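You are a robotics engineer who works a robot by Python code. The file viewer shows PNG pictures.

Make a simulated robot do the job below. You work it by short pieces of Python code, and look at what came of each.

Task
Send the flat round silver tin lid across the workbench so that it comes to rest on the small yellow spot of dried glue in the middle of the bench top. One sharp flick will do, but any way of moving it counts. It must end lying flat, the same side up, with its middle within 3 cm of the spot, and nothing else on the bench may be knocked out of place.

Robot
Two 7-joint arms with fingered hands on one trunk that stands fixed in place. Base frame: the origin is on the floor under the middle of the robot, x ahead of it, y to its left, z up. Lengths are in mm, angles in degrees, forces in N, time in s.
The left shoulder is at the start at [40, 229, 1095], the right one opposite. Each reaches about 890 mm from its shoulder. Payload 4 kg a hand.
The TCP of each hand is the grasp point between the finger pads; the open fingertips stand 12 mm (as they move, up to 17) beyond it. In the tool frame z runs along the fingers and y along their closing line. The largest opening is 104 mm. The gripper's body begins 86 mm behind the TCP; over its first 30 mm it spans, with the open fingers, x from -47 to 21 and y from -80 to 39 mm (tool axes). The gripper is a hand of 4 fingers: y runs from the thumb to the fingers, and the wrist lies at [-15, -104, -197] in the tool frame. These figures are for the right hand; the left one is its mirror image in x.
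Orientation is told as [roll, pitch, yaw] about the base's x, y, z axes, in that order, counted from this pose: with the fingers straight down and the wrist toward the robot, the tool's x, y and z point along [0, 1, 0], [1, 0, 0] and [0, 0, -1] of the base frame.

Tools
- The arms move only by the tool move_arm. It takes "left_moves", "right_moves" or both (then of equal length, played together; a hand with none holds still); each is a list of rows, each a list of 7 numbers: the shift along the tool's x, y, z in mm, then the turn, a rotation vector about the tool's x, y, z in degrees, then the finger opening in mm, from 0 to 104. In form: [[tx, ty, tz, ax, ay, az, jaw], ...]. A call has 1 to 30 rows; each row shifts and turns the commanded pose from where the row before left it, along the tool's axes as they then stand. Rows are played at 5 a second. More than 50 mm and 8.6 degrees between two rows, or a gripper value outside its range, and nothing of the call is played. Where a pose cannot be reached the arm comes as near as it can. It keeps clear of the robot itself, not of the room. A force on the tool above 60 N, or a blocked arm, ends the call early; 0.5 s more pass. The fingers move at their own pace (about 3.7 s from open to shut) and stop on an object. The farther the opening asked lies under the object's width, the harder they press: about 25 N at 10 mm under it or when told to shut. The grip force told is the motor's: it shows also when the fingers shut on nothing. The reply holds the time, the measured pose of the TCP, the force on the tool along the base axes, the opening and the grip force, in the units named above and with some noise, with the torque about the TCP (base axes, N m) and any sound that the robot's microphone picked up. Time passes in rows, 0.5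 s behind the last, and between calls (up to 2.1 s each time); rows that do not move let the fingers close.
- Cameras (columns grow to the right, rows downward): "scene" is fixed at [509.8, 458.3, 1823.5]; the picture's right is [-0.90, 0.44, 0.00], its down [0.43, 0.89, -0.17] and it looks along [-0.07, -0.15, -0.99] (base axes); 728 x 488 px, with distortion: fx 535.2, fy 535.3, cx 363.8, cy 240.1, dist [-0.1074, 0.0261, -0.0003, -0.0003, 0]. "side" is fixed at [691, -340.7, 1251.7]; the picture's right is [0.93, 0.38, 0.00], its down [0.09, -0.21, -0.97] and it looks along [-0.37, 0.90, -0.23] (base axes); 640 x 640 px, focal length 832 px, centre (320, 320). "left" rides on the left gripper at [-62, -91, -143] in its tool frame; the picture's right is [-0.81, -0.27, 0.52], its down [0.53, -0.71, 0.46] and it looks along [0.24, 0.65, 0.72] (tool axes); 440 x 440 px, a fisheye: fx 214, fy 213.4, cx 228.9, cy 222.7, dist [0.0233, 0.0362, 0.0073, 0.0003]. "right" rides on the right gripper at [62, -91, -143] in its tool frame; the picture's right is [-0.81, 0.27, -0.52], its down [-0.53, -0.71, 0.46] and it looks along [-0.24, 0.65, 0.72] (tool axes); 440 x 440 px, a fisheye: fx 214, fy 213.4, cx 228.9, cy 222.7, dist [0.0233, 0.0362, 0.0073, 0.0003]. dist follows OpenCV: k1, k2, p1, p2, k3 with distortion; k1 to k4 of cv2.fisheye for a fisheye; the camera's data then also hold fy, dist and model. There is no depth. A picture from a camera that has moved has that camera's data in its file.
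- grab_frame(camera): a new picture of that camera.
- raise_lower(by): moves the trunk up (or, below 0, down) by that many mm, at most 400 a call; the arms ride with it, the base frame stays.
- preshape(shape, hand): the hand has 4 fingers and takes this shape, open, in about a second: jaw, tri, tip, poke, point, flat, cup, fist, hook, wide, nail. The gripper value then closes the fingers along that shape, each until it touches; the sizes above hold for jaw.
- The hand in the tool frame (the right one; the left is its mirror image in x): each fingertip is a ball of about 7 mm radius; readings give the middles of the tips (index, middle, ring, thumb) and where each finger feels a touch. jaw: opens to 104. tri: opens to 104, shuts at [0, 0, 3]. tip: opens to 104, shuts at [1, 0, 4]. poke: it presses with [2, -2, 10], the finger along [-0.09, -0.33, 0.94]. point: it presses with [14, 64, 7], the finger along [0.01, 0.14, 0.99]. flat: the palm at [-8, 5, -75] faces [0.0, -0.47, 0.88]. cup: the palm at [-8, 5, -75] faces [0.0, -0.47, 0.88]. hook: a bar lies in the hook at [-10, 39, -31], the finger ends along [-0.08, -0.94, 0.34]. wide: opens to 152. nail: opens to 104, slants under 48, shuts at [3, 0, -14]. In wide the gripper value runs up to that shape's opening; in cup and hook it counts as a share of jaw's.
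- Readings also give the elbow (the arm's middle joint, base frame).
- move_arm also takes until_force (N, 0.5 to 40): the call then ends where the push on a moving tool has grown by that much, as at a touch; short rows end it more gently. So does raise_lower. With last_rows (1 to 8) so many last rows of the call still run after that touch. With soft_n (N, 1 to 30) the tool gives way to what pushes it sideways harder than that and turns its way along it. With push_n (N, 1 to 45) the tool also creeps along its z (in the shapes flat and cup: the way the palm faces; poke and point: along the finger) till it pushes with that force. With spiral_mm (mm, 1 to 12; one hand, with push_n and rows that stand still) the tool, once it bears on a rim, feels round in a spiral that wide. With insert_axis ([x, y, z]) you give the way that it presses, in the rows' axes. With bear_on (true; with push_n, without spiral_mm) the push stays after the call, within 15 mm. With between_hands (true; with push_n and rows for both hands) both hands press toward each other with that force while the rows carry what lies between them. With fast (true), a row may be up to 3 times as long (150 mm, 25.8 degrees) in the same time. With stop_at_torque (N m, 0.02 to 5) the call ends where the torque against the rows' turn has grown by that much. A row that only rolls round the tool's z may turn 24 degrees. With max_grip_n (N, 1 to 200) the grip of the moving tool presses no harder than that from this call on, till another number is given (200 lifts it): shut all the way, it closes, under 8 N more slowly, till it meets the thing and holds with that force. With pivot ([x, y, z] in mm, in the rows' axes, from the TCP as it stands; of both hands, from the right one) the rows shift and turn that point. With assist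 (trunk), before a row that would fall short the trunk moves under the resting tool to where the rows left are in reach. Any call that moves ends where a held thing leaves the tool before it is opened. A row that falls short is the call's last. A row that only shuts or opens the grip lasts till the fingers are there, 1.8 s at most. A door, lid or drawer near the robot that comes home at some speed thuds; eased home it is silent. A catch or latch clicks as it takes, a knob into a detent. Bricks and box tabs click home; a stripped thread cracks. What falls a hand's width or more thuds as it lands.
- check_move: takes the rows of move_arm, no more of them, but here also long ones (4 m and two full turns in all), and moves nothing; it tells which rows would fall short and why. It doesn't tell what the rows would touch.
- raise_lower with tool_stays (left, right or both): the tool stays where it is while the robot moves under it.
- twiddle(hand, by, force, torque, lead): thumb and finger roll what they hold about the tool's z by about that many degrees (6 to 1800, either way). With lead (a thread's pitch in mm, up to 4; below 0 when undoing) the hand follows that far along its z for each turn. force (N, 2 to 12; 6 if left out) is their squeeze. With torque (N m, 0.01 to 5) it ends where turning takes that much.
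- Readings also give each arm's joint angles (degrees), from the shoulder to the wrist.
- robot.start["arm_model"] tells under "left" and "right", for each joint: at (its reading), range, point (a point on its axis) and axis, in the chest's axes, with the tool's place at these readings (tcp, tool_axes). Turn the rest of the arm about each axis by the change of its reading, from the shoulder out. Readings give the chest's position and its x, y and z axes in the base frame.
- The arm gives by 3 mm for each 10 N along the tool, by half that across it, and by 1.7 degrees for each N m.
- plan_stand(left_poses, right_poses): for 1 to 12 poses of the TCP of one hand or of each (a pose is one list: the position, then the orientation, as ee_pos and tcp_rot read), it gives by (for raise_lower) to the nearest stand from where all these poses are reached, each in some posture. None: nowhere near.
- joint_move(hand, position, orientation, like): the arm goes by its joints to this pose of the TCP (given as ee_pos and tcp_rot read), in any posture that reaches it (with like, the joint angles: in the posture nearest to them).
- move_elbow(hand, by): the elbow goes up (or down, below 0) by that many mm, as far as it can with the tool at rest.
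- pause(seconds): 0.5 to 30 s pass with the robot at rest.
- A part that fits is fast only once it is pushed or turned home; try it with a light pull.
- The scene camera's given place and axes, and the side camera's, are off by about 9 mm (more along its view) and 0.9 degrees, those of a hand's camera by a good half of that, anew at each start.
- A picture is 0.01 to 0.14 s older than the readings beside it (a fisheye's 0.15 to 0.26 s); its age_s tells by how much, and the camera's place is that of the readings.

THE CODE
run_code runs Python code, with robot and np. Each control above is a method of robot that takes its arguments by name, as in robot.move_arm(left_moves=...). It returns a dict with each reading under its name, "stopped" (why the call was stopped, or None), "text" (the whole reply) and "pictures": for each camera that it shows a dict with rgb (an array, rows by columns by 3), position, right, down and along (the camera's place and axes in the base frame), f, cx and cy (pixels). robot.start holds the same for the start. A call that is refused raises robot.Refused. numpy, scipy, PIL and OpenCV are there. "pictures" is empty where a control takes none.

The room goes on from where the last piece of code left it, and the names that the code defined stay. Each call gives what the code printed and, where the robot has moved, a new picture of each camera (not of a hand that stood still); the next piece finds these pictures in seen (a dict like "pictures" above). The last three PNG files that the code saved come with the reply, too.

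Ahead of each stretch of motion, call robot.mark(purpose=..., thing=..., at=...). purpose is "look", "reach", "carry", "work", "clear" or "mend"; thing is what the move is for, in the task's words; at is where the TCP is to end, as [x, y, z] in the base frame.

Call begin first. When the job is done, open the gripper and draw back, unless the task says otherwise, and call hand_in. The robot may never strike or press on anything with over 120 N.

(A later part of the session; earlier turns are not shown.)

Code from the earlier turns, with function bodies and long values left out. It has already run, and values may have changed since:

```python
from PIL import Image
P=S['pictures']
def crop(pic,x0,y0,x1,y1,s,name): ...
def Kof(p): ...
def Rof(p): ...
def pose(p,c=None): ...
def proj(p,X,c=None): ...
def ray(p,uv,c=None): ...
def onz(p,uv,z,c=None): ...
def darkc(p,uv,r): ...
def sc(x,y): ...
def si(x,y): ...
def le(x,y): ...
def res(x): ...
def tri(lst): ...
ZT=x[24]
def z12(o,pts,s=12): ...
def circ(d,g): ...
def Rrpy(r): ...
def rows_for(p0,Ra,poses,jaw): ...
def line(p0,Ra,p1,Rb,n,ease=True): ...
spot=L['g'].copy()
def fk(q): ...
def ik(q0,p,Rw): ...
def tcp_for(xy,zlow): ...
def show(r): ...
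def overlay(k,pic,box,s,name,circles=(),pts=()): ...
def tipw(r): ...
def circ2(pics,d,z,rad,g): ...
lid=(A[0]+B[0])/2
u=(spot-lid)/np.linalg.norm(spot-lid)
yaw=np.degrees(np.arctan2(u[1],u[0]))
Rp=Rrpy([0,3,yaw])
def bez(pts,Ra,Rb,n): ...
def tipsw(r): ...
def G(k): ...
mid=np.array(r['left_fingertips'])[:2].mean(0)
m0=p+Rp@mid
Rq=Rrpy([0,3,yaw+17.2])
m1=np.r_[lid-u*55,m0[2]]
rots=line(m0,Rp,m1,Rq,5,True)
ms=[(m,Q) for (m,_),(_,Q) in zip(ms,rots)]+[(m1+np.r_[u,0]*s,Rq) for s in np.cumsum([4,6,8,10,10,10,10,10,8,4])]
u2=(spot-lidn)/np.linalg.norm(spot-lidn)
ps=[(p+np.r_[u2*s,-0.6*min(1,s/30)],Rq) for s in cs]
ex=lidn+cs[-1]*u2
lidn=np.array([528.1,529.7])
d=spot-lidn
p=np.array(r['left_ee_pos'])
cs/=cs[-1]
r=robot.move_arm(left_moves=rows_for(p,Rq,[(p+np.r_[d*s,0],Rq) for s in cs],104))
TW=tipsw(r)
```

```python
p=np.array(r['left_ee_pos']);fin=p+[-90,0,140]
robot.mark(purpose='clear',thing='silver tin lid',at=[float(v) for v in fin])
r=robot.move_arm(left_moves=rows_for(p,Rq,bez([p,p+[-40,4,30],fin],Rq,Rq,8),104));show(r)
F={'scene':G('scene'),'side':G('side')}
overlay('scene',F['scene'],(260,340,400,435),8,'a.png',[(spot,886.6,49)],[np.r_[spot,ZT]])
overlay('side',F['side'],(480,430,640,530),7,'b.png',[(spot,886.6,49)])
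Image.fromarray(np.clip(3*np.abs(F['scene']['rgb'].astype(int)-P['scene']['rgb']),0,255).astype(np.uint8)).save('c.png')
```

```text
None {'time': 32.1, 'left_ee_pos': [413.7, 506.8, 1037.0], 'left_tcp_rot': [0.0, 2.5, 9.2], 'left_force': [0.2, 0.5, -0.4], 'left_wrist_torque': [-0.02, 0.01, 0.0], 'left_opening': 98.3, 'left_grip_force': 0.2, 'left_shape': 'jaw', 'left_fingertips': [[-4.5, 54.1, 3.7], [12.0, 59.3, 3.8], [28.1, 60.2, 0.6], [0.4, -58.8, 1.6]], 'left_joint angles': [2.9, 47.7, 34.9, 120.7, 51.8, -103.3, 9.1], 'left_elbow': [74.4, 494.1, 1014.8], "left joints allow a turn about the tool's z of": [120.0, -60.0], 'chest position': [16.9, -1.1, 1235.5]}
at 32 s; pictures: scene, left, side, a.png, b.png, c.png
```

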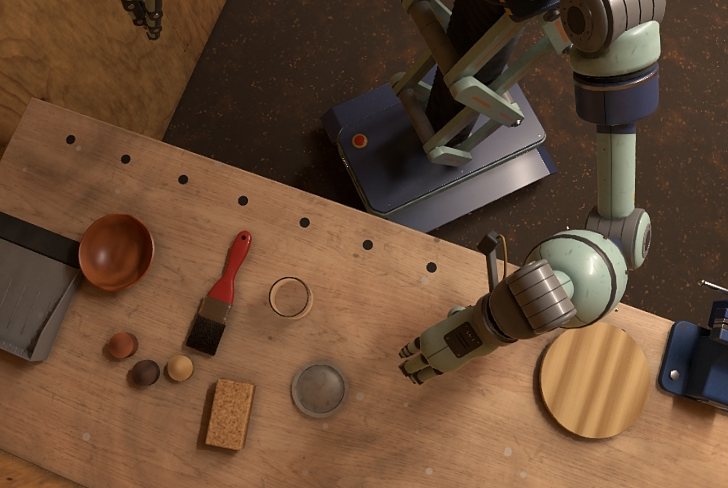

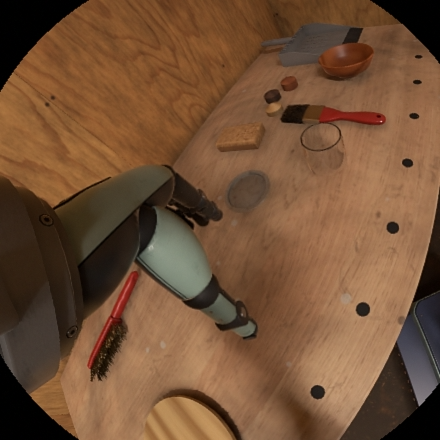

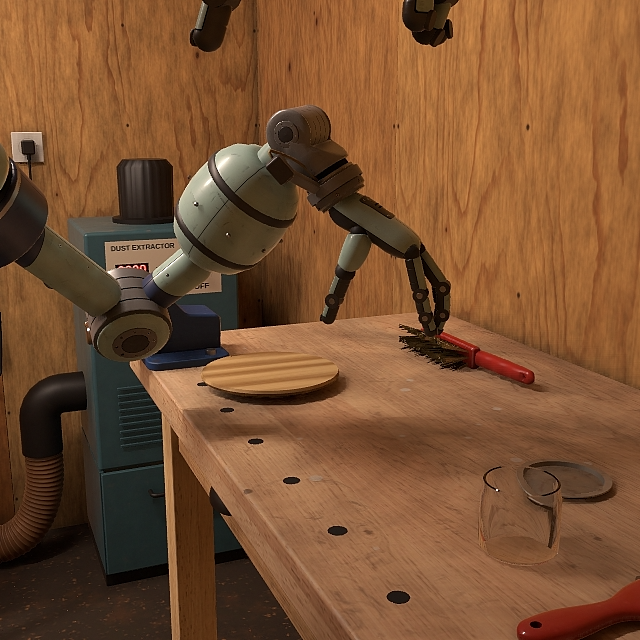

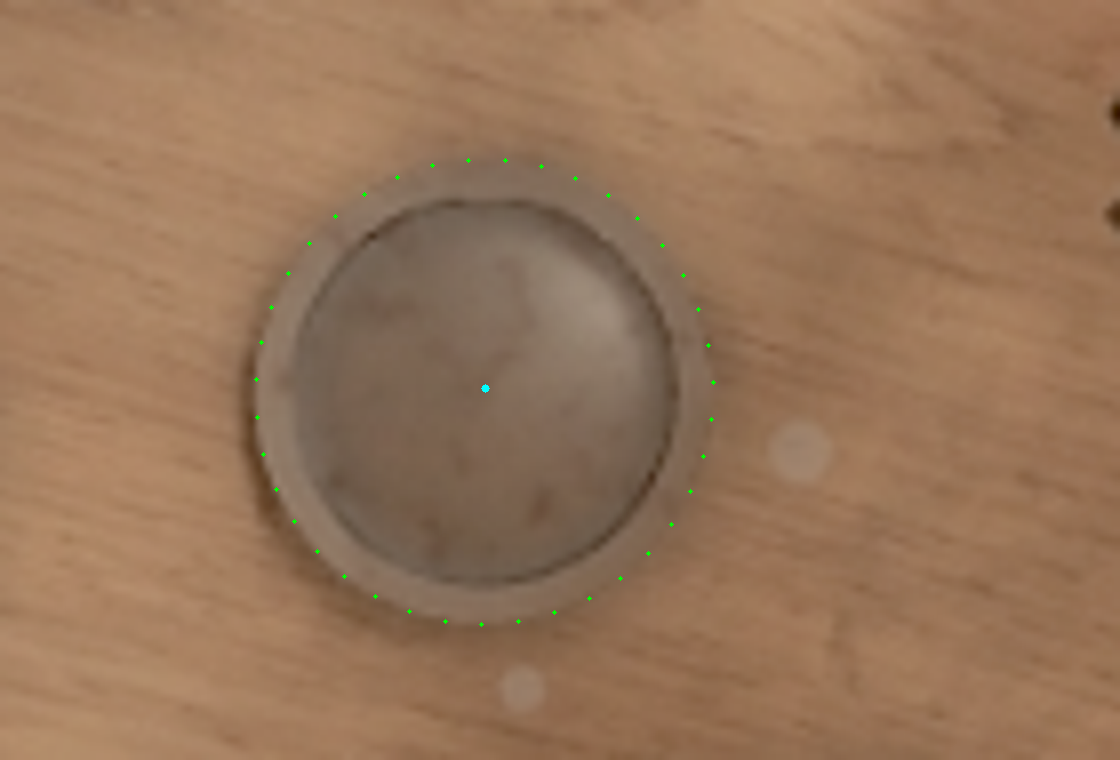

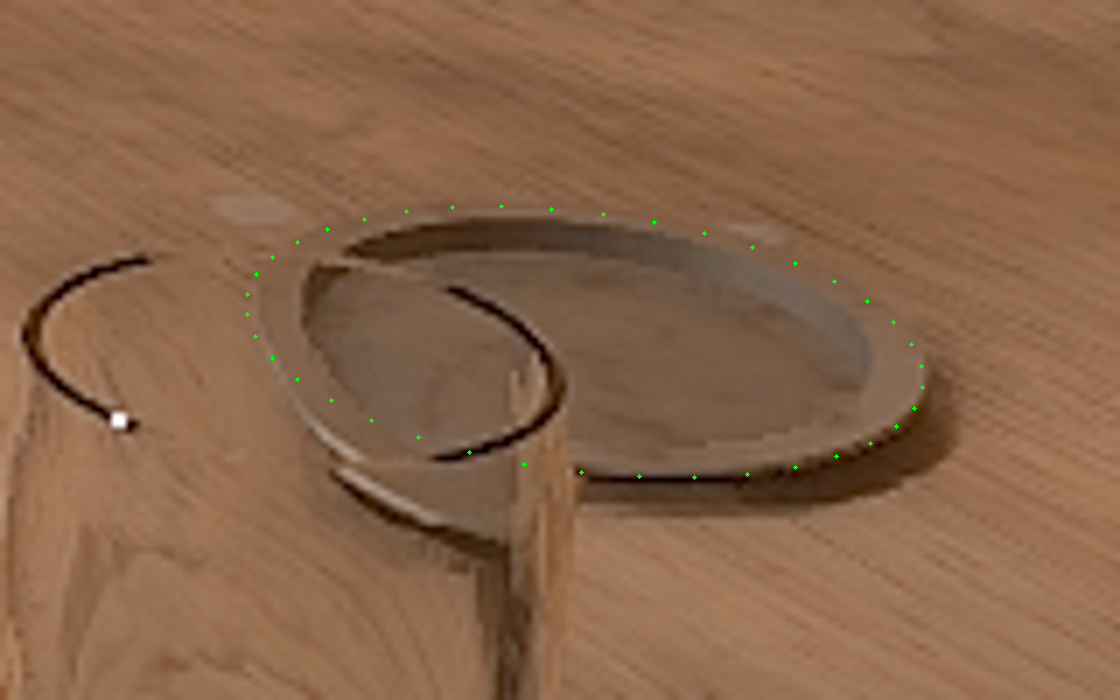

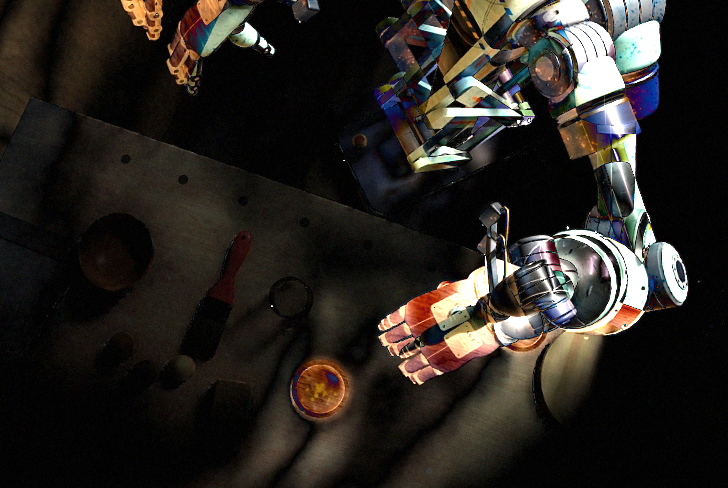

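Request:
hand_in()

```text
Handed in.
```

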